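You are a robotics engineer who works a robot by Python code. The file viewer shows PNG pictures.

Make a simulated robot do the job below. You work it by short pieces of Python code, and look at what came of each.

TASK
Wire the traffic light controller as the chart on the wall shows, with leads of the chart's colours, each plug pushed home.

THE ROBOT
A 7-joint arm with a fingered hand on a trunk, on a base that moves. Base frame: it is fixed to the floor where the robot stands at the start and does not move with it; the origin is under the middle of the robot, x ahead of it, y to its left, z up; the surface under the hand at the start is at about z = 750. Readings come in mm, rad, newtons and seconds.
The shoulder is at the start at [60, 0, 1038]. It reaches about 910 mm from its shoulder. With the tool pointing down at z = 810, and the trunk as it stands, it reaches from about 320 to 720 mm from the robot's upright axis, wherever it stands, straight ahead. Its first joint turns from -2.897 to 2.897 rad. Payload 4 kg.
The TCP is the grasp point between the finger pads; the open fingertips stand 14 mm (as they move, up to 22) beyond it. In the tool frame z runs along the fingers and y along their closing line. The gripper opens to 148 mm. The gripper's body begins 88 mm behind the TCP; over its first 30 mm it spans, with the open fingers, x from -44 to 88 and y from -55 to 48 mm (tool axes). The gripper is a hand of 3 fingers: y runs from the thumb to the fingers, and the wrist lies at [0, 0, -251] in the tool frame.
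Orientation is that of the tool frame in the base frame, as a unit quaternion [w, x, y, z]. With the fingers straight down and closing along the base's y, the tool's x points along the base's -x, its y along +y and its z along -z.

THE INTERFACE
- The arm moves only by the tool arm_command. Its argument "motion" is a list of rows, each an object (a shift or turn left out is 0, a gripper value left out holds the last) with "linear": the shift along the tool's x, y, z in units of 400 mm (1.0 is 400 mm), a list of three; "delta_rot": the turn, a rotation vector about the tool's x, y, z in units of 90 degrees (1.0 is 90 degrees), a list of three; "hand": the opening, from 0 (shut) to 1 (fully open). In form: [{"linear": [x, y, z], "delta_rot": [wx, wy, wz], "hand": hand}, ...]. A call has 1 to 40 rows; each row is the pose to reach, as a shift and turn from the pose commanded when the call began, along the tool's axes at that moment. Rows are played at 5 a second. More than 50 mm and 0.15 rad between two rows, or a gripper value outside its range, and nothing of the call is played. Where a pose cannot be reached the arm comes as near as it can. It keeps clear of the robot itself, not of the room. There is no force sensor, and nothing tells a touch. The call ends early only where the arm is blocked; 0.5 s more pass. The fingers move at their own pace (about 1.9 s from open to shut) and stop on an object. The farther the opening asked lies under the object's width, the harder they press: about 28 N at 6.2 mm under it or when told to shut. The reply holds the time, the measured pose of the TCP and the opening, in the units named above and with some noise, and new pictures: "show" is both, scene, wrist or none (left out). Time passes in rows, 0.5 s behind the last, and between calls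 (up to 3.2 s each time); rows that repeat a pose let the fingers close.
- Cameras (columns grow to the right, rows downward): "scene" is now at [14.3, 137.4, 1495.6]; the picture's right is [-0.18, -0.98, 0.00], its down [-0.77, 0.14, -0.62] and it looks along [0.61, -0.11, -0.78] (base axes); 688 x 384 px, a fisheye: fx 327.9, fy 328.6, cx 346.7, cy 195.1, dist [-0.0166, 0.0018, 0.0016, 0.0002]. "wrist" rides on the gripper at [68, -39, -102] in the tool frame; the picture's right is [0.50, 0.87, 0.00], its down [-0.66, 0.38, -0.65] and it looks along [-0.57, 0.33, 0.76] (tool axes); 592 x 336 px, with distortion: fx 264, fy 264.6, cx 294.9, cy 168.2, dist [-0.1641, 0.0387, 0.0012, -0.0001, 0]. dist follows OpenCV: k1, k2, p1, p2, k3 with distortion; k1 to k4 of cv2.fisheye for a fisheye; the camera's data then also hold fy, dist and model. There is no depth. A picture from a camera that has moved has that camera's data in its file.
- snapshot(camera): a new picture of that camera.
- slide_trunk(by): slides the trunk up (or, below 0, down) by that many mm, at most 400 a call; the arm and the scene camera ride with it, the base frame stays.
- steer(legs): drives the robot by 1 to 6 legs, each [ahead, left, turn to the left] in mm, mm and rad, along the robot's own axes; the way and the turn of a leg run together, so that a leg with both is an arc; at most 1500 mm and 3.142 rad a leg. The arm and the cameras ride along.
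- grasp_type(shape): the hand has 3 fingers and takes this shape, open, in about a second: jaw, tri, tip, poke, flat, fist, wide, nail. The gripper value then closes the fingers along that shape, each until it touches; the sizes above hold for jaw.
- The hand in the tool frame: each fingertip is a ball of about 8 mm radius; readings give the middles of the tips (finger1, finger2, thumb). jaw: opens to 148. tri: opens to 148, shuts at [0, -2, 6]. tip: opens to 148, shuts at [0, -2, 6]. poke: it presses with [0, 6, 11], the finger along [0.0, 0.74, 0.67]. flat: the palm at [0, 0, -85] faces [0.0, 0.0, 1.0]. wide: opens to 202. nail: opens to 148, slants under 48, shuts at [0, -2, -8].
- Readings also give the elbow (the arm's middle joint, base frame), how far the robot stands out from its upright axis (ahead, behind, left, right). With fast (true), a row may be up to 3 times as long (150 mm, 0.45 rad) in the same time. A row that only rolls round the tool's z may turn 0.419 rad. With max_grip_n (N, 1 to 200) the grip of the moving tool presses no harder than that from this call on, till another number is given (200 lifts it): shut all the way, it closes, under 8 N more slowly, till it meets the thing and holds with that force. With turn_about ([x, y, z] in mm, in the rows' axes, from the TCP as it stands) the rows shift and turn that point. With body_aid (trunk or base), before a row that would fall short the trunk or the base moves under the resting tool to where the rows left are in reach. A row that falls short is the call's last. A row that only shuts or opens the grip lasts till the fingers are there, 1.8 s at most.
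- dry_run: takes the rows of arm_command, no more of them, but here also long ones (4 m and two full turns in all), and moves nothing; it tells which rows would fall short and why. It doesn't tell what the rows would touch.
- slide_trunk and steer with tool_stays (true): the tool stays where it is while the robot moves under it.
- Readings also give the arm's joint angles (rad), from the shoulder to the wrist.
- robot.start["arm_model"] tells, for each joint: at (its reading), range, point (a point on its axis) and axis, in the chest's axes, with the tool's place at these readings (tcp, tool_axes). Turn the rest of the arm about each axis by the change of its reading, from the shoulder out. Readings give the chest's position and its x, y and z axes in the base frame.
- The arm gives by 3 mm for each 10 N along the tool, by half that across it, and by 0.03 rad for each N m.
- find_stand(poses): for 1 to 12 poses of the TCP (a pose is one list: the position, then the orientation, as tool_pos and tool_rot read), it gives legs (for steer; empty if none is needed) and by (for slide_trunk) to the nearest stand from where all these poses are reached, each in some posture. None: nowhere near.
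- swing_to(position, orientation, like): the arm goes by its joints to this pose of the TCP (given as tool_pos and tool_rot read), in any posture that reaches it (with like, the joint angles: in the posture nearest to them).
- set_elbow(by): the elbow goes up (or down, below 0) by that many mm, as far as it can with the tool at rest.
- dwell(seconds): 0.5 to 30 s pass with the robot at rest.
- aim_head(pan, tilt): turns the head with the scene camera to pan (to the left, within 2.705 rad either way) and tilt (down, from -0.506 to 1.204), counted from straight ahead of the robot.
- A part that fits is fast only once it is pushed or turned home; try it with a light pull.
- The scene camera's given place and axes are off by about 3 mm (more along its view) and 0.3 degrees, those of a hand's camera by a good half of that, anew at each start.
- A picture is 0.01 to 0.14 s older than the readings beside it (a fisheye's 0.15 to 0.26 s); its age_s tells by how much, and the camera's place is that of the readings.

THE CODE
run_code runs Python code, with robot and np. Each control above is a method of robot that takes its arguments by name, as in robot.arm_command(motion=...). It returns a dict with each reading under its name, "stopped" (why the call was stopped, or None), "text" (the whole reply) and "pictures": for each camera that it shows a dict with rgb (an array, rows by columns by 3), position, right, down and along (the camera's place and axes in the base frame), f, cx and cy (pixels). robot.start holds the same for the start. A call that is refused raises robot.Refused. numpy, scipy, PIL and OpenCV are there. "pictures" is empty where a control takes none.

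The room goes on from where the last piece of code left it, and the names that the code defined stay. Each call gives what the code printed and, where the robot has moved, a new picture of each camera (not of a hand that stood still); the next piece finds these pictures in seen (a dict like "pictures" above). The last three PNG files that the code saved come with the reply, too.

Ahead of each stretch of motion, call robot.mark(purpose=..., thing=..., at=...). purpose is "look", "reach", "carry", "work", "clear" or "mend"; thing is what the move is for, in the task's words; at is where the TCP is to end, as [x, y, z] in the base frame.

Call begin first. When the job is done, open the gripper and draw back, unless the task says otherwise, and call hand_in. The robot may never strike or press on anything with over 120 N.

Request:
begin()

```text
The code runs in /workdir/runs/start0.
time_s: 0.0
tool_pos: [293.2, -183.6, 1079.7]
tool_rot: [0.0, 0.0, 1.0, 0.0]
grip_width: 147.9
shape: jaw
fingertips: [[71.1, 41.1, 5.2], [-71.3, 41.1, 5.9], [1.0, -82.3, 6.2]]
joint angles: [-0.714, -0.48, -1.005, 2.004, -0.407, 1.422, -1.744]
elbow: [-24.4, -114.6, 1342.9]
trunk travel left (down, up): [-473.0, 117.0]
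robot x, y, heading: [-1.0, 2.5, 0.004]
stands out: [376.0, 285.0, 325.0, 275.0]
chest position: [-0.1, -0.5, 1037.4]
chest axes: [[1.0, 0.0, 0.0], [0.0, 1.0, 0.0], [0.0, 0.0, 1.0]]
head pan, tilt: [-0.182, 0.899]
at 0 s; pictures: scene, wrist
```

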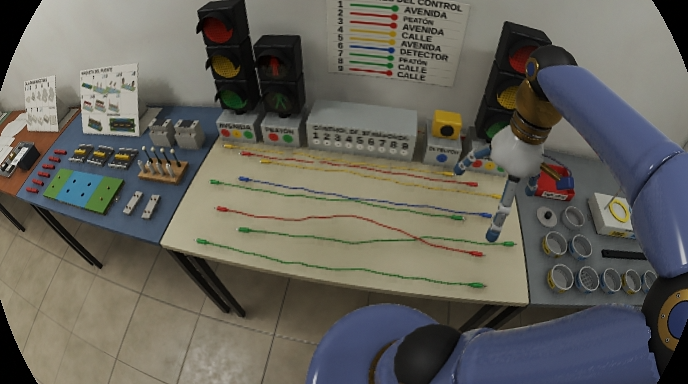

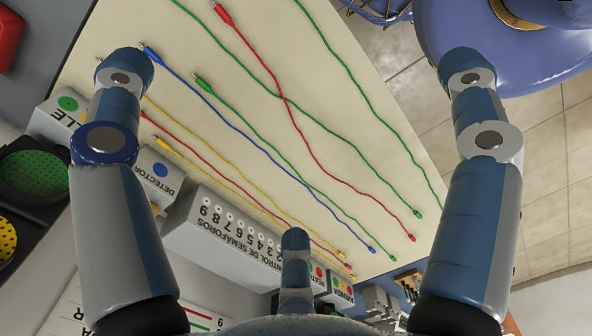

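```python
import cv2, os, json
from PIL import Image
print(robot.start.keys())
print(robot.start['text'])
print(robot.start['arm_model'])
p=robot.start['pictures']
for k,v in p.items():
    print(k,{a:b for a,b in v.items() if a!='rgb'})
def save(rgb,name,box=None,s=3):
    im=Image.fromarray(np.asarray(rgb).astype(np.uint8))
    if box: im=im.crop(box)
    im=im.resize((int(im.width*s),int(im.height*s)),Image.LANCZOS); im.save(name)
save(p['scene']['rgb'],'a.png',(180,0,560,200),4)
save(p['scene']['rgb'],'b.png',(160,120,560,320),4)
save(p['wrist']['rgb'],'c.png',None,2.5)
print(os.listdir('.'))
```

```text
dict_keys(['stopped', 'text', 'time_s', 'tool_pos', 'tool_rot', 'grip_width', 'shape', 'fingertips', 'joint angles', 'elbow', 'trunk travel left (down, up)', 'robot x, y, heading', 'stands out', 'chest position', 'chest axes', 'head pan, tilt', 'pictures', 'arm_model'])
time_s: 0.0
tool_pos: [293.2, -183.6, 1079.7]
tool_rot: [0.0, 0.0, 1.0, 0.0]
grip_width: 147.9
shape: jaw
fingertips: [[71.1, 41.1, 5.2], [-71.3, 41.1, 5.9], [1.0, -82.3, 6.2]]
joint angles: [-0.714, -0.48, -1.005, 2.004, -0.407, 1.422, -1.744]
elbow: [-24.4, -114.6, 1342.9]
trunk travel left (down, up): [-473.0, 117.0]
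robot x, y, heading: [-1.0, 2.5, 0.004]
stands out: [376.0, 285.0, 325.0, 275.0]
chest position: [-0.1, -0.5, 1037.4]
chest axes: [[1.0, 0.0, 0.0], [0.0, 1.0, 0.0], [0.0, 0.0, 1.0]]
head pan, tilt: [-0.182, 0.899]
{'at': [-0.71332, -0.48049, -1.00583, 2.00399, -0.40649, 1.42314, -1.74428], 'range': [[-2.86234, 2.86234], [-1.46608, 2.05949], [-2.56563, 2.56563], [0.03491, 2.56563], [-2.86234, 2.86234], [-2.00713, 2.00713], [-3.00197, 3.00197]], 'point': [[60.0, 0.0, -161.7], [60.0, 0.0, 0.2], [24.7, -30.5, 89.7], [-24.3, -113.8, 307.7], [78.9, -146.5, 325.6], [293.1, -184.1, 293.2], [293.1, -184.1, 223.2]], 'axis': [[0.0, 0.0, -1.0], [-0.6544, 0.7562, 0.0], [-0.3495, -0.3025, 0.8868], [0.216, 0.895, 0.3904], [0.9742, -0.1707, -0.1476], [0.1725, 0.985, -0.0007], [-0.0006, -0.0006, -1.0]], 'slides': [False, False, False, False, False, False, False], 'tcp': [293.0, -184.2, 42.5], 'tool_axes': [[-1.0, -0.0002, 0.0006], [-0.0002, 1.0, -0.0006], [-0.0006, -0.0006, -1.0]]}
scene {'position': array([  14.3,  137.4, 1495.6]), 'right': array([-0.1798, -0.9837,  0.    ]), 'down': array([-0.77  ,  0.1407, -0.6223]), 'along': array([ 0.6122, -0.1119, -0.7828]), 'f': 327.9, 'cx': 346.7, 'cy': 195.1, 'fy': 328.6, 'dist': array([-0.0166,  0.0018,  0.0016,  0.0002]), 'model': 'fisheye', 'age_s': 0.196}
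wrist {'position': array([ 224.8, -224.1, 1181.5]), 'right': array([-4.997e-01,  8.661e-01, -4.000e-04]), 'down': array([0.6568, 0.3792, 0.6518]), 'along': array([ 0.5647,  0.3255, -0.7584]), 'f': 264.0, 'cx': 294.9, 'cy': 168.2, 'fy': 264.6, 'dist': array([-1.641e-01,  3.870e-02,  1.200e-03, -1.000e-04,  0.000e+00]), 'model': 'radial', 'age_s': 0.035}
['now.json', '.link', '.new', 'a.png', '.mark', 'c.png', '.shown', 'printed.txt', 'pics', 'b.png']
at 0 s; pictures: a.png, b.png, c.png
```

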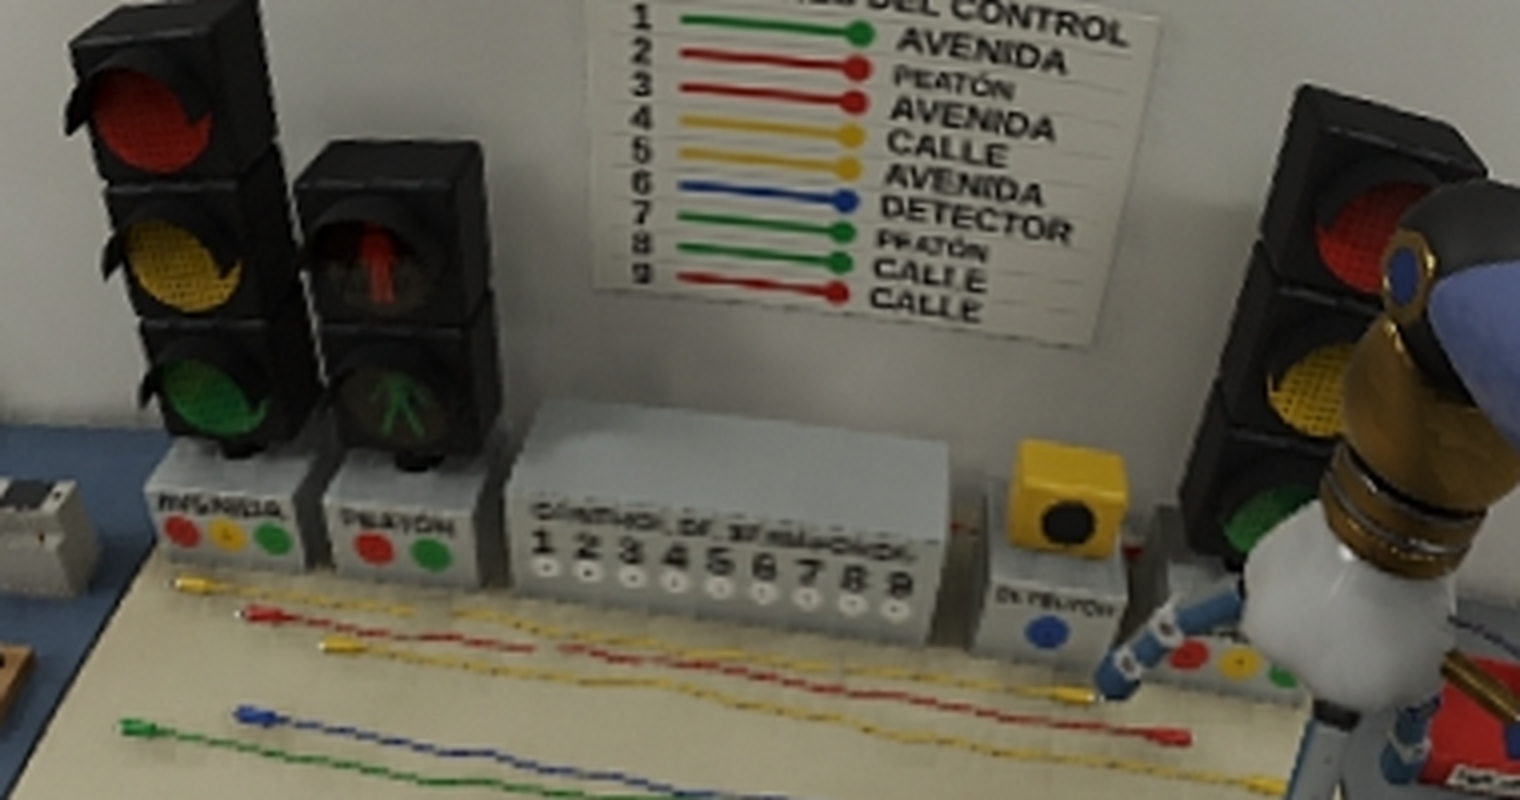

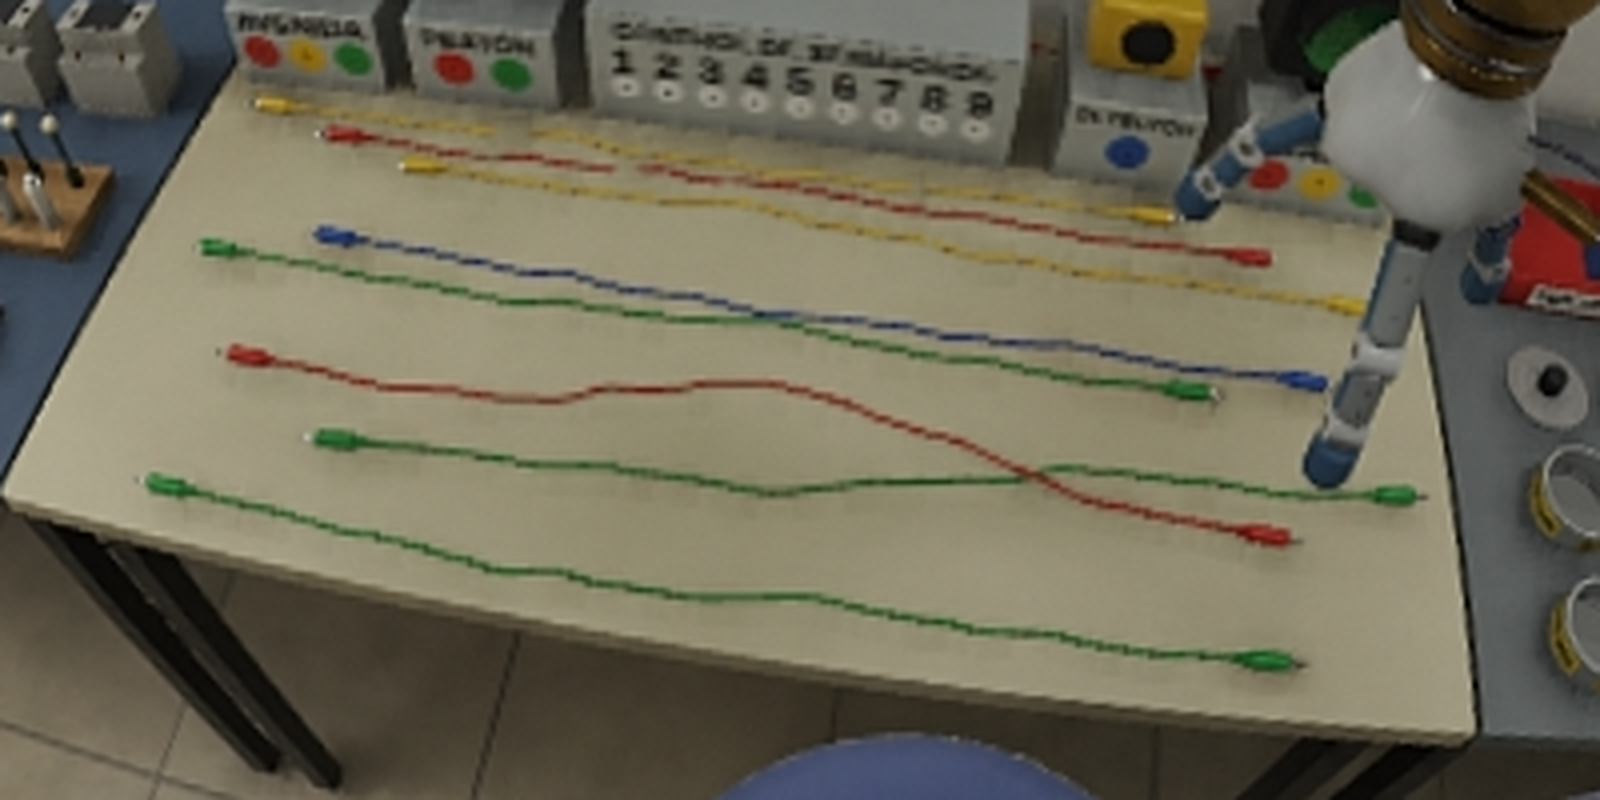

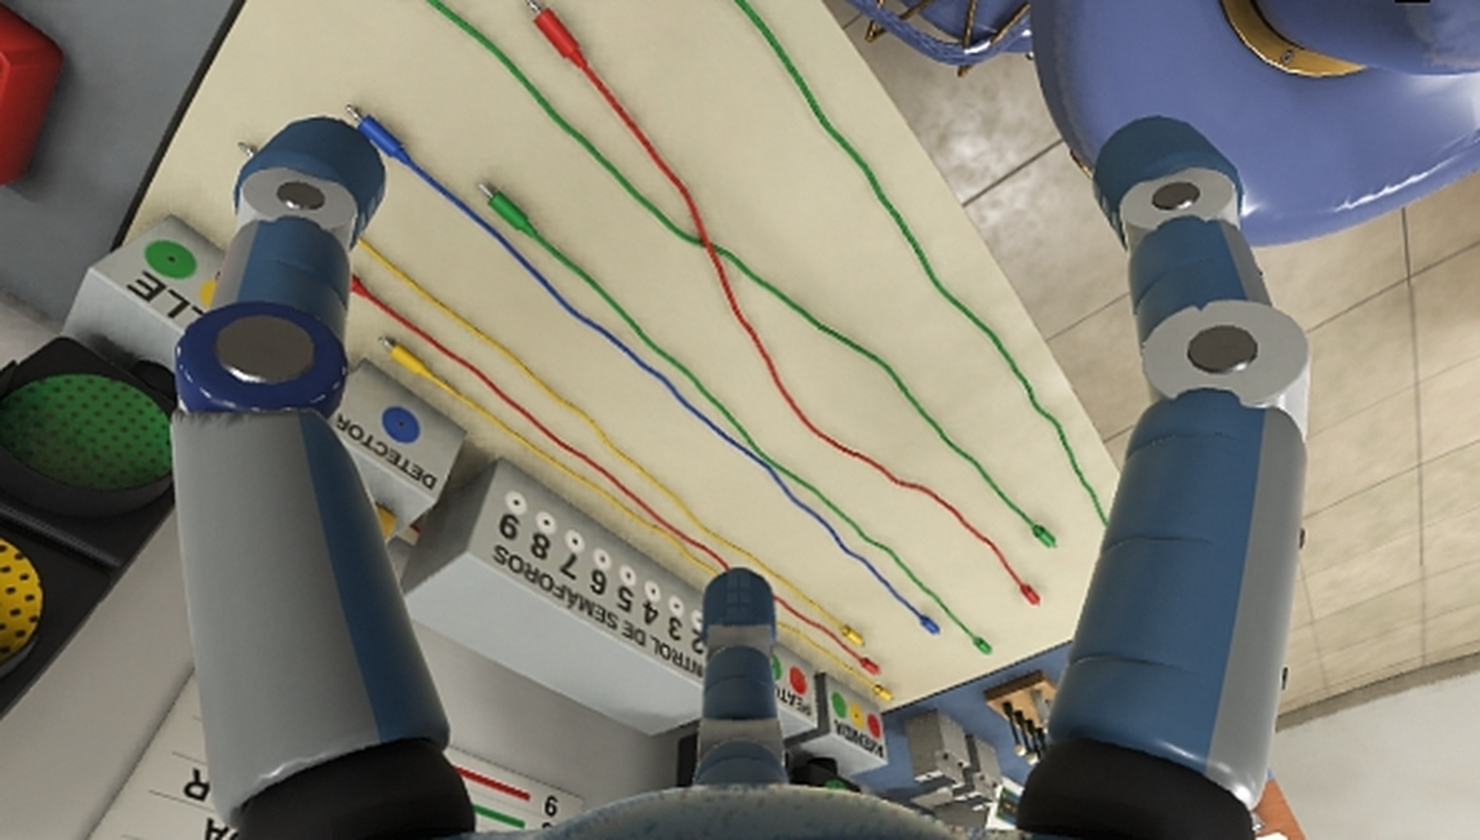

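```python
robot.mark(purpose="look", thing="chart on the wall", at=[293,-184,1080])
r=robot.aim_head(pan=-0.1,tilt=0.55)
print(r['text'])
S1=r['pictures']['scene']
print({a:b for a,b in S1.items() if a!='rgb'})
save(S1['rgb'],'a.png',(240,40,480,220),6)
save(S1['rgb'],'b.png',(160,170,560,370),4)
```

```text
time_s: 1.2
tool_pos: [293.2, -183.6, 1079.7]
tool_rot: [0.0, 0.0, 1.0, 0.0]
grip_width: 147.9
shape: jaw
fingertips: [[71.1, 41.1, 5.2], [-71.3, 41.1, 5.9], [1.0, -82.3, 6.2]]
joint angles: [-0.714, -0.48, -1.005, 2.004, -0.407, 1.422, -1.744]
elbow: [-24.4, -114.6, 1342.9]
trunk travel left (down, up): [-473.0, 117.0]
robot x, y, heading: [-1.0, 2.5, 0.004]
stands out: [376.0, 285.0, 327.0, 275.0]
chest position: [-0.1, -0.5, 1037.4]
chest axes: [[1.0, 0.0, 0.0], [0.0, 1.0, 0.0], [0.0, 0.0, 1.0]]
head pan, tilt: [-0.099, 0.55]
{'position': array([  29.3,  142.1, 1524.8]), 'right': array([-0.099 , -0.9951,  0.    ]), 'down': array([-0.5201,  0.0518, -0.8525]), 'along': array([ 0.8483, -0.0844, -0.5227]), 'f': 327.9, 'cx': 346.7, 'cy': 195.1, 'fy': 328.6, 'dist': array([-0.0166,  0.0018,  0.0016,  0.0002]), 'model': 'fisheye', 'age_s': 0.189}
at 1 s; pictures: scene, wrist, a.png, b.png
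```

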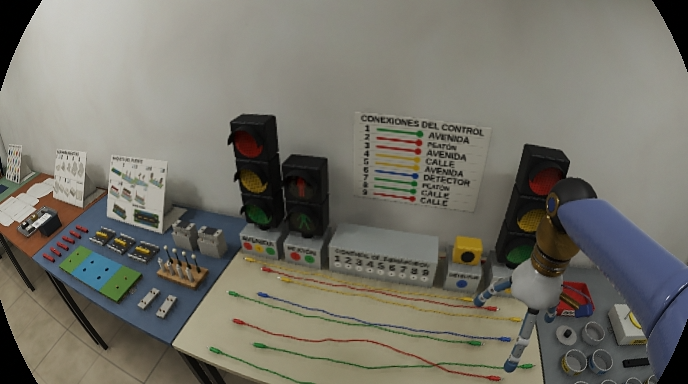

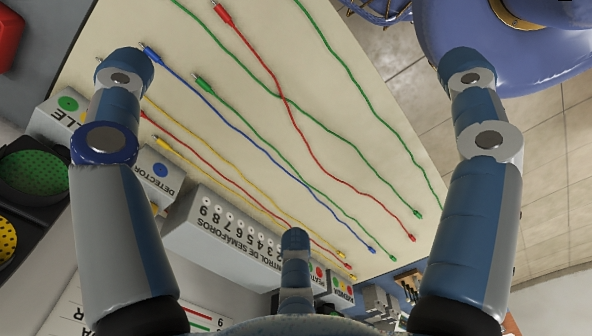

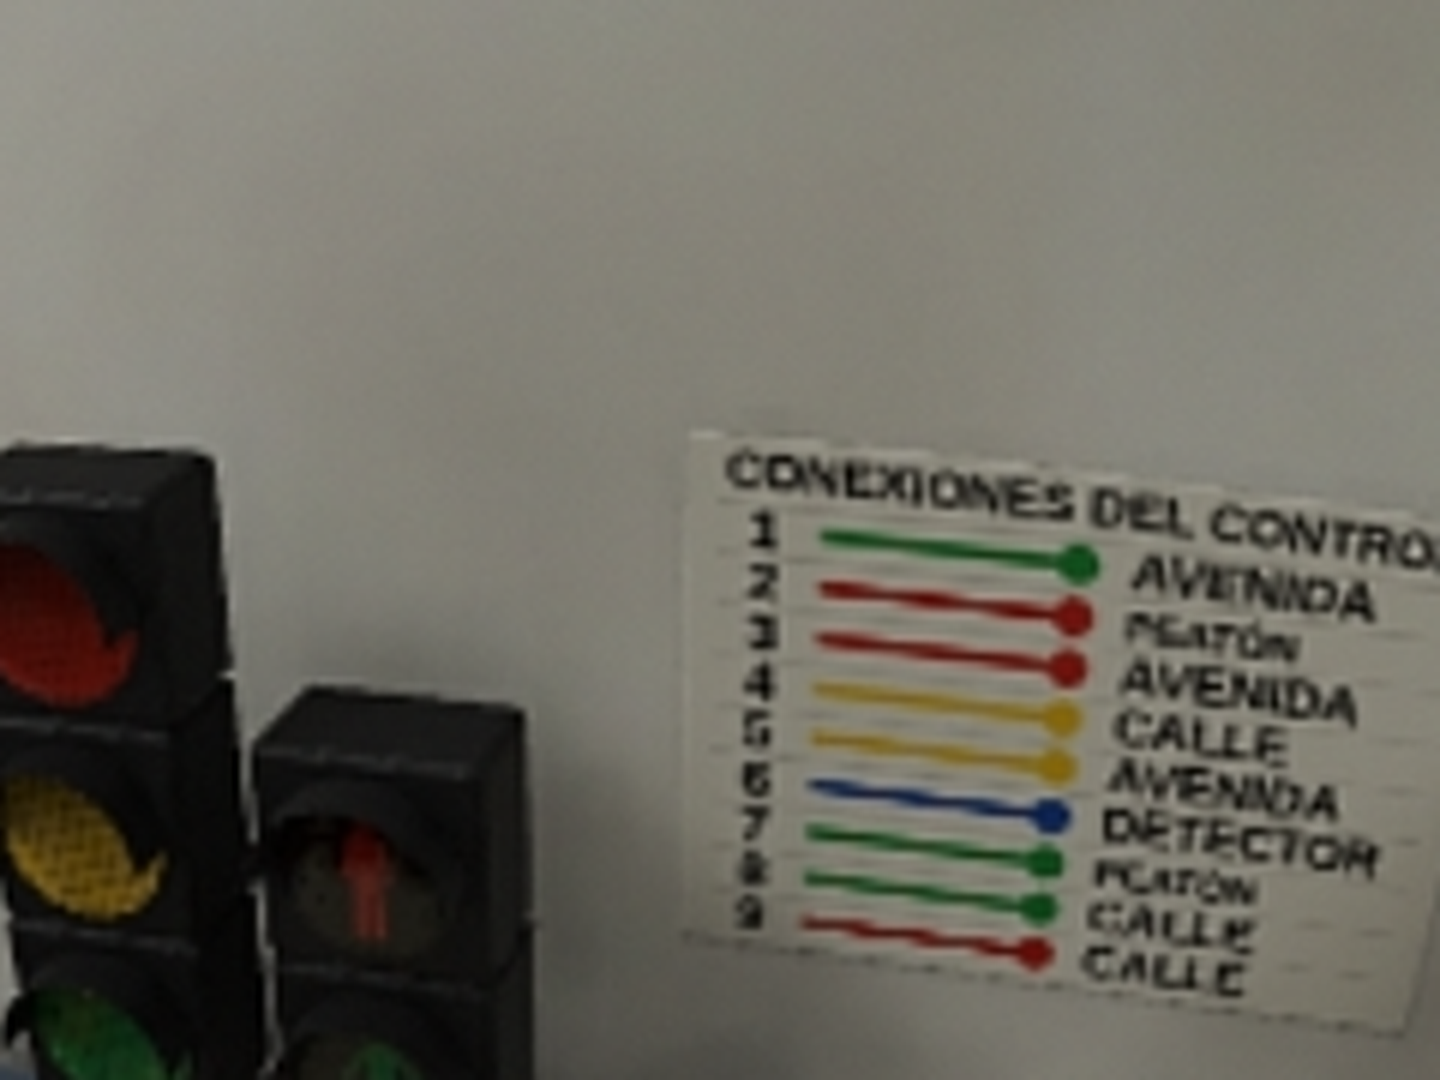

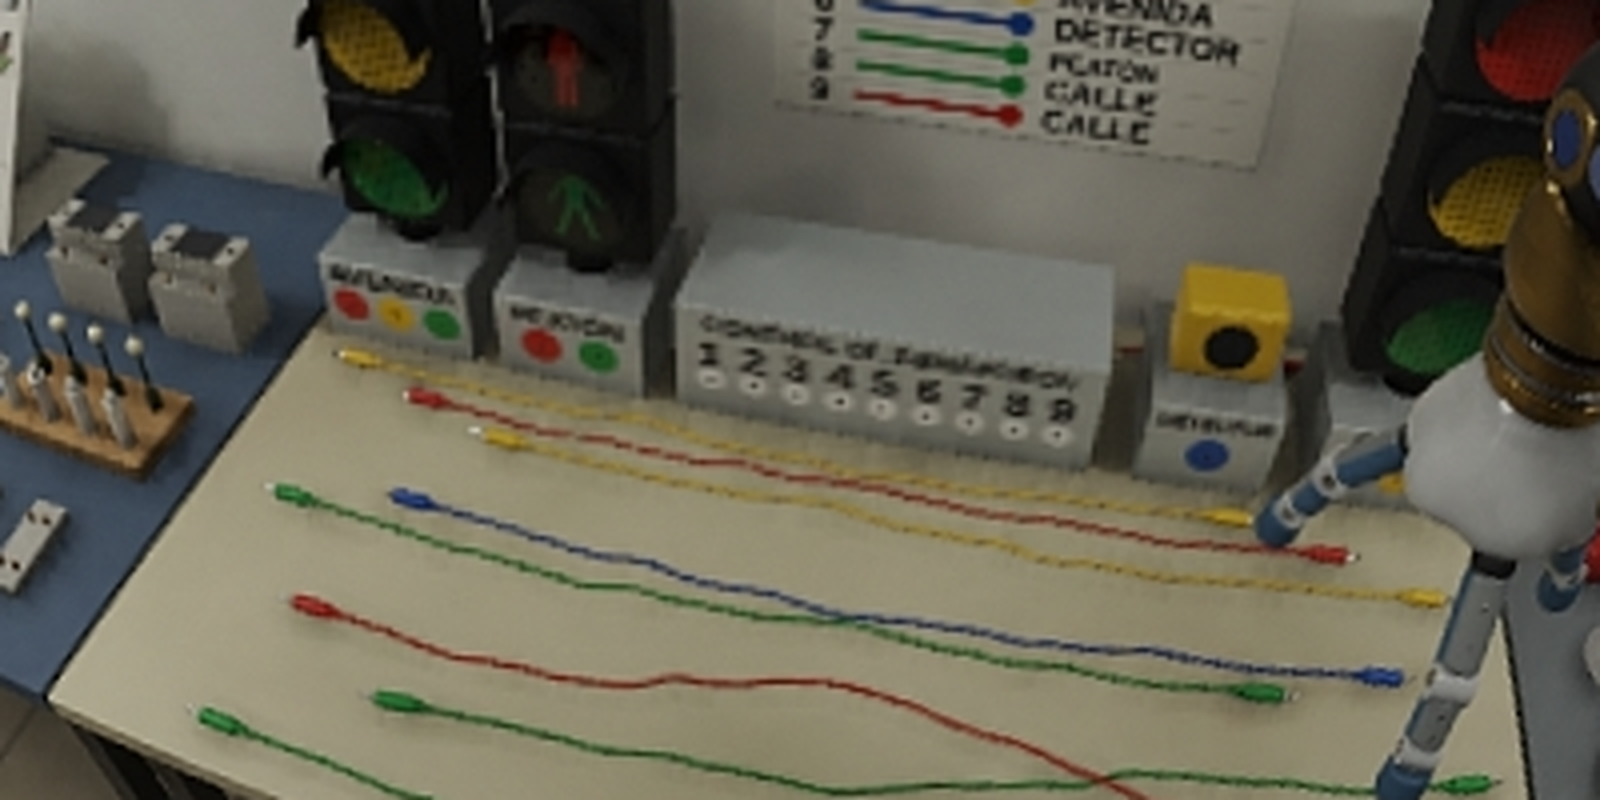

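```python
lib = r'''
import numpy as np, cv2
from PIL import Image, ImageDraw
from scipy.spatial.transform import Rotation as Rot
def camR(c): return np.array([c['right'],c['down'],c['along']],float)
def Kof(c): return np.array([[c['f'],0,c['cx']],[0,c.get('fy',c['f']),c['cy']],[0,0,1.]])
def proj(c,P):
    P=np.atleast_2d(np.asarray(P,float)); X=(P-np.asarray(c['position']))@camR(c).T
    d=np.asarray(c['dist'],float)
    if c['model']=='fisheye':
        r=np.hypot(X[:,0],X[:,1]); th=np.arctan2(r,X[:,2])
        td=th*(1+d[0]*th**2+d[1]*th**4+d[2]*th**6+d[3]*th**8)
        x=X[:,0]/np.maximum(r,1e-9)*td; y=X[:,1]/np.maximum(r,1e-9)*td
    else:
        a=X[:,0]/X[:,2]; b=X[:,1]/X[:,2]; r2=a*a+b*b
        k=1+d[0]*r2+d[1]*r2**2+d[4]*r2**3
        x=a*k+2*d[2]*a*b+d[3]*(r2+2*a*a); y=b*k+d[2]*(r2+2*b*b)+2*d[3]*a*b
    return np.stack([c['f']*x+c['cx'],c['fy']*y+c['cy']],1)
def ray(c,uv):
    uv=np.atleast_2d(np.asarray(uv,float)); d=np.asarray(c['dist'],float)
    x=(uv[:,0]-c['cx'])/c['f']; y=(uv[:,1]-c['cy'])/c['fy']
    if c['model']=='fisheye':
        td=np.hypot(x,y); th=td.copy()
        for i in range(20): th=td/(1+d[0]*th**2+d[1]*th**4+d[2]*th**6+d[3]*th**8)
        s=np.sin(th)/np.maximum(td,1e-9); X=np.stack([x*s,y*s,np.cos(th)],1)
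    else:
        a=x.copy(); b=y.copy()
        for i in range(60):
            r2=a*a+b*b; k=1+d[0]*r2+d[1]*r2**2+d[4]*r2**3
            a,b=(x-2*d[2]*a*b-d[3]*(r2+2*a*a))/k,(y-d[2]*(r2+2*b*b)-2*d[3]*a*b)/k
        X=np.stack([a,b,np.ones_like(a)],1); X/=np.linalg.norm(X,axis=1)[:,None]
    return X@camR(c)
def onplane(c,uv,val,ax=2):
    d=ray(c,uv); o=np.asarray(c['position'],float); t=(val-o[ax])/d[:,ax]
    return o+d*t[:,None]
def tri(obs):
    A=np.zeros((3,3)); b=np.zeros(3)
    for c,uv in obs:
        d=ray(c,uv)[0]; M=np.eye(3)-np.outer(d,d); A+=M; b+=M@np.asarray(c['position'])
    P=np.linalg.solve(A,b)
    return P,[np.round(proj(c,P)[0]-np.asarray(uv),2).tolist() for c,uv in obs]
def save(rgb,name,box=None,s=3,grid=0,pts=None,gain=1.0):
    a=np.clip(np.asarray(rgb,float)*gain,0,255).astype(np.uint8)
    im=Image.fromarray(a)
    if box is None: box=(0,0,im.width,im.height)
    box=[int(v) for v in box]
    im=im.crop(box)
    im=im.resize((int(im.width*s),int(im.height*s)),Image.BICUBIC)
    D=ImageDraw.Draw(im)
    if grid:
        for u in range((box[0]//grid+1)*grid,box[2],grid):
            x=(u-box[0]+.5)*s; D.line([x,0,x,8],fill=(255,0,255)); D.text((x+2,8),str(u),fill=(255,0,255))
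            for v in range((box[1]//grid+1)*grid,box[3],grid):
                y=(v-box[1]+.5)*s; D.line([x-2,y,x+2,y],fill=(255,0,255)); D.line([x,y-2,x,y+2],fill=(255,0,255))
        for v in range((box[1]//grid+1)*grid,box[3],grid):
            y=(v-box[1]+.5)*s; D.line([0,y,8,y],fill=(255,0,255)); D.text((10,y-5),str(v),fill=(255,0,255))
    if pts is not None:
        for u,v in np.atleast_2d(pts):
            x=(u-box[0]+.5)*s; y=(v-box[1]+.5)*s
            D.line([x-5,y,x+5,y],fill=(0,255,255)); D.line([x,y-5,x,y+5],fill=(0,255,255))
    if name: im.save(name)
    return im
def sample(c,P):
    sh=P.shape[:-1]; uv=proj(c,P.reshape(-1,3)).reshape(*sh,2).astype(np.float32)
    return cv2.remap(np.asarray(c['rgb'],np.float32),uv[...,0],uv[...,1],cv2.INTER_CUBIC)
def topview(c,name,xr,yr,z=750,s=2,grid=50,gain=1.0,pts=None):
    xs=np.arange(xr[1],xr[0],-1/s); ys=np.arange(yr[1],yr[0],-1/s)
    P=np.stack(np.broadcast_arrays(xs[:,None],ys[None,:],z),-1).astype(float)
    im=Image.fromarray(np.clip(sample(c,P)*gain,0,255).astype(np.uint8)); D=ImageDraw.Draw(im)
    for x in range(int(np.ceil(xr[0]/grid))*grid,int(xr[1]),grid):
        v=(xr[1]-x)*s; D.text((2,v-5),str(x),fill=(255,0,255))
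        for y in range(int(np.ceil(yr[0]/grid))*grid,int(yr[1]),grid):
            u=(yr[1]-y)*s; D.line([u-3,v,u+3,v],fill=(255,0,255)); D.line([u,v-3,u,v+3],fill=(255,0,255))
    for y in range(int(np.ceil(yr[0]/grid))*grid,int(yr[1]),grid):
        D.text(((yr[1]-y)*s-8,2),str(y),fill=(255,0,255))
    if pts is not None:
        for p in pts:
            u=(yr[1]-p[1])*s; v=(xr[1]-p[0])*s; D.line([u-5,v,u+5,v],fill=(0,255,255)); D.line([u,v-5,u,v+5],fill=(0,255,255))
    if name: im.save(name)
    return im
def q2R(q): return Rot.from_quat([q[1],q[2],q[3],q[0]]).as_matrix()
def R2q(R):
    q=Rot.from_matrix(R).as_quat(); return [q[3],q[0],q[1],q[2]]
'''
open('lib.py','w').write(lib); exec(lib)
np.set_printoptions(precision=2,suppress=True,linewidth=160)
def snap(cam,n=6):
    L=[robot.snapshot(camera=cam) for i in range(n)]
    c=dict(L[-1]['pictures'][cam]); c['rgb']=np.mean([l['pictures'][cam]['rgb'].astype(np.float32) for l in L],0)
    c['all']=[l['pictures'][cam] for l in L]
    for k in ['position','right','down','along']: c[k]=np.mean([l['pictures'][cam][k] for l in L],0)
    c['rd']=L[-1]
    return c
S0=robot.start['pictures']['scene']; W0=robot.start['pictures']['wrist']
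S1=snap('scene'); W1=snap('wrist')
print([a['position'] for a in S1['all']], S1['rd']['text'])
print(np.std([a['rgb'].astype(float) for a in S1['all']],0).mean())
save(S1['rgb'],'a.png',(400,220,540,320),10,grid=10,gain=1.4)
topview(S0,'b.png',(250,950),(-450,750),s=1.3)
save(W1['rgb'],'c.png',(60,130,260,280),7,grid=10,gain=1.3)
```

```text
[array([  29.3,  142.1, 1524.8]), array([  29.3,  142.1, 1524.8]), array([  29.3,  142.1, 1524.8]), array([  29.3,  142.1, 1524.8]), array([  29.3,  142.1, 1524.8]), array([  29.3,  142.1, 1524.8])] taken
0.6562197993241665
at 1 s; pictures: a.png, b.png, c.png
```

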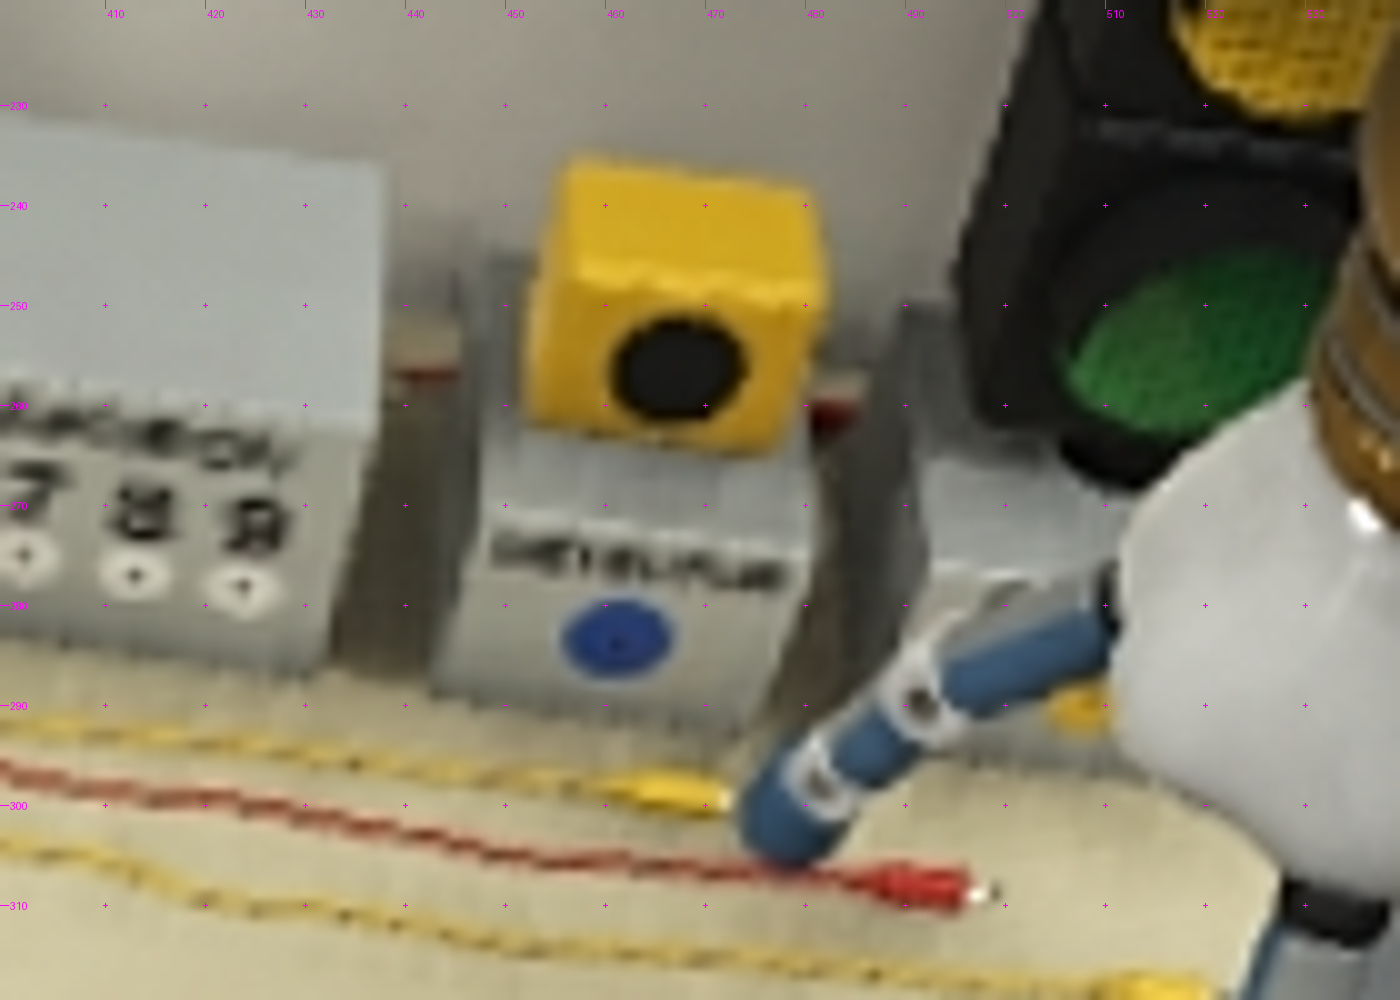

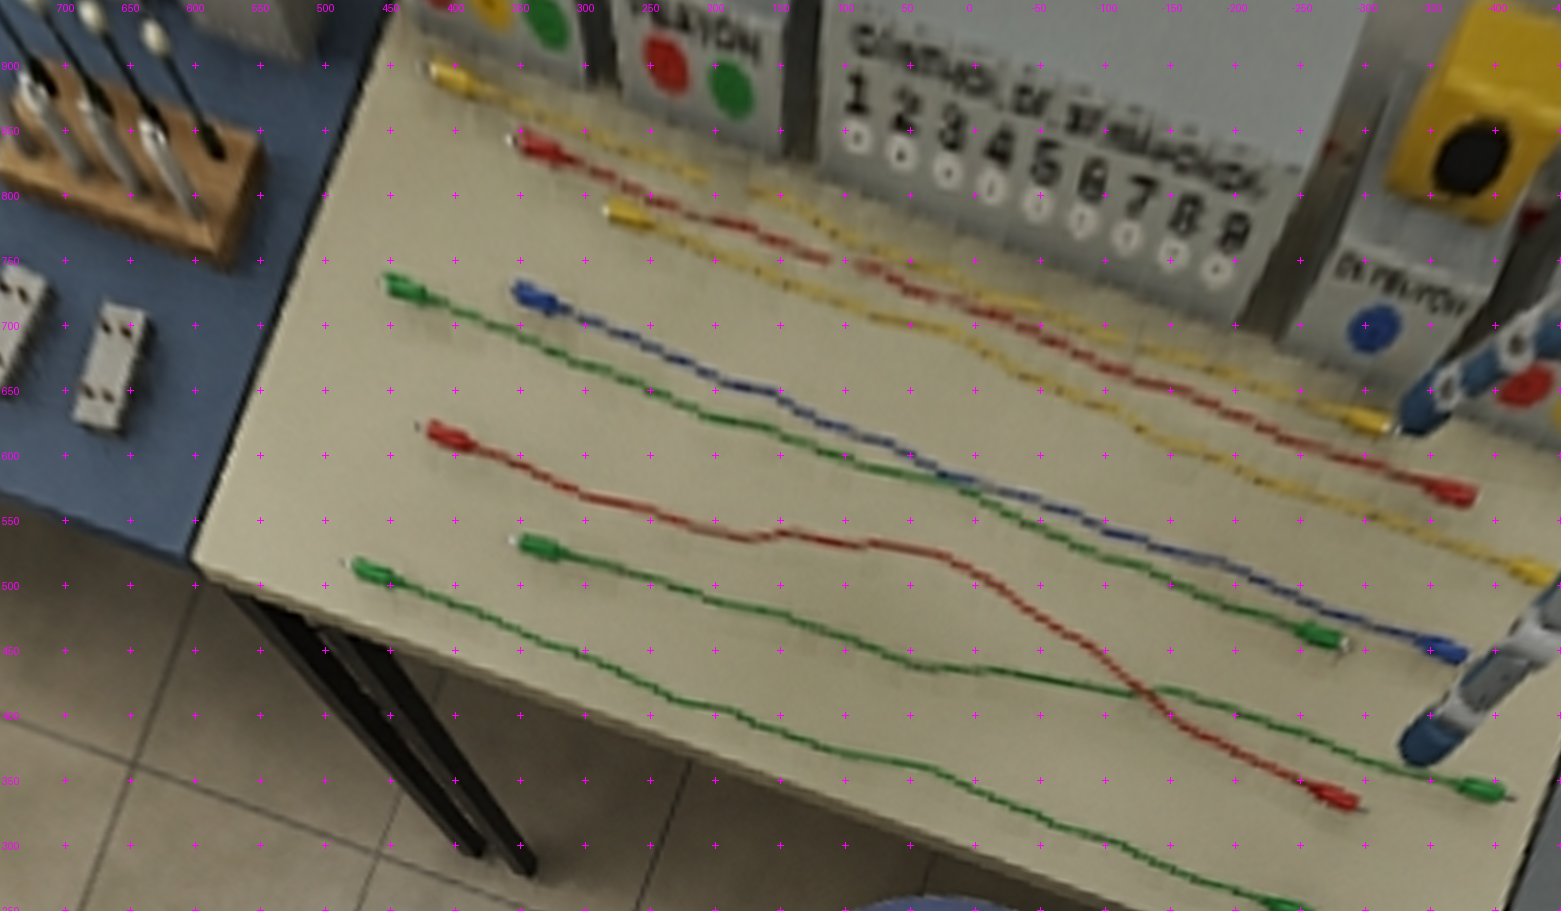

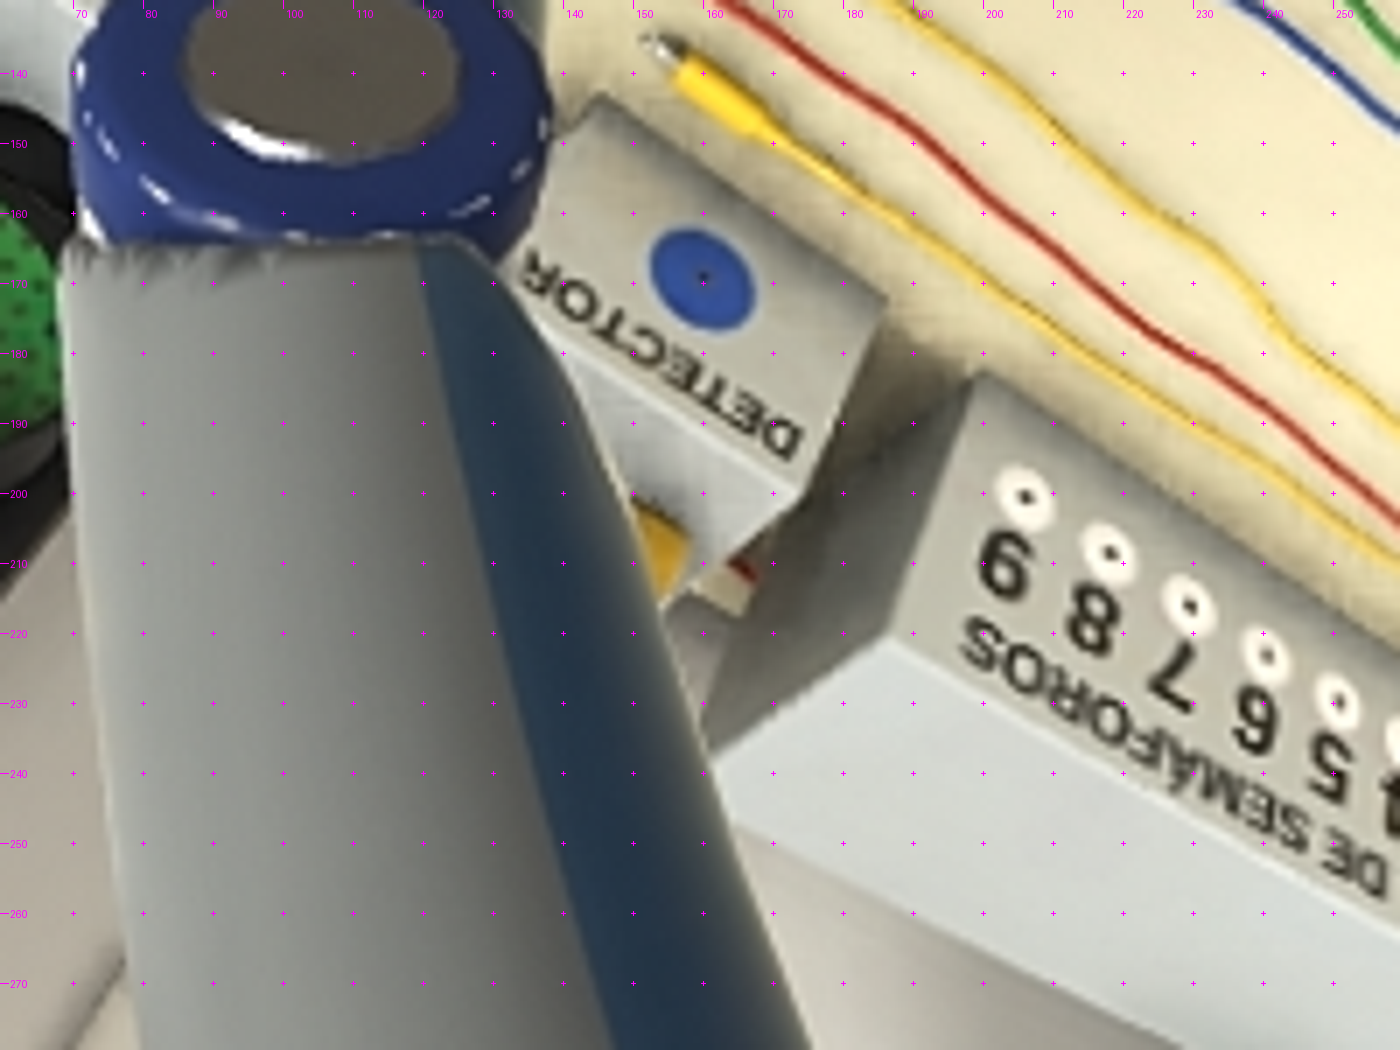

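```python
save(S1['rgb'],'a.png',(225,195,365,295),10,grid=10,gain=1.4)
save(S0['rgb'],'b.png',(380,85,520,185),10,grid=10,gain=1.4)
save(W1['rgb'],'c.png',(230,190,400,320),8,grid=10,gain=1.3)
```

```text
at 1 s; pictures: a.png, b.png, c.png
```

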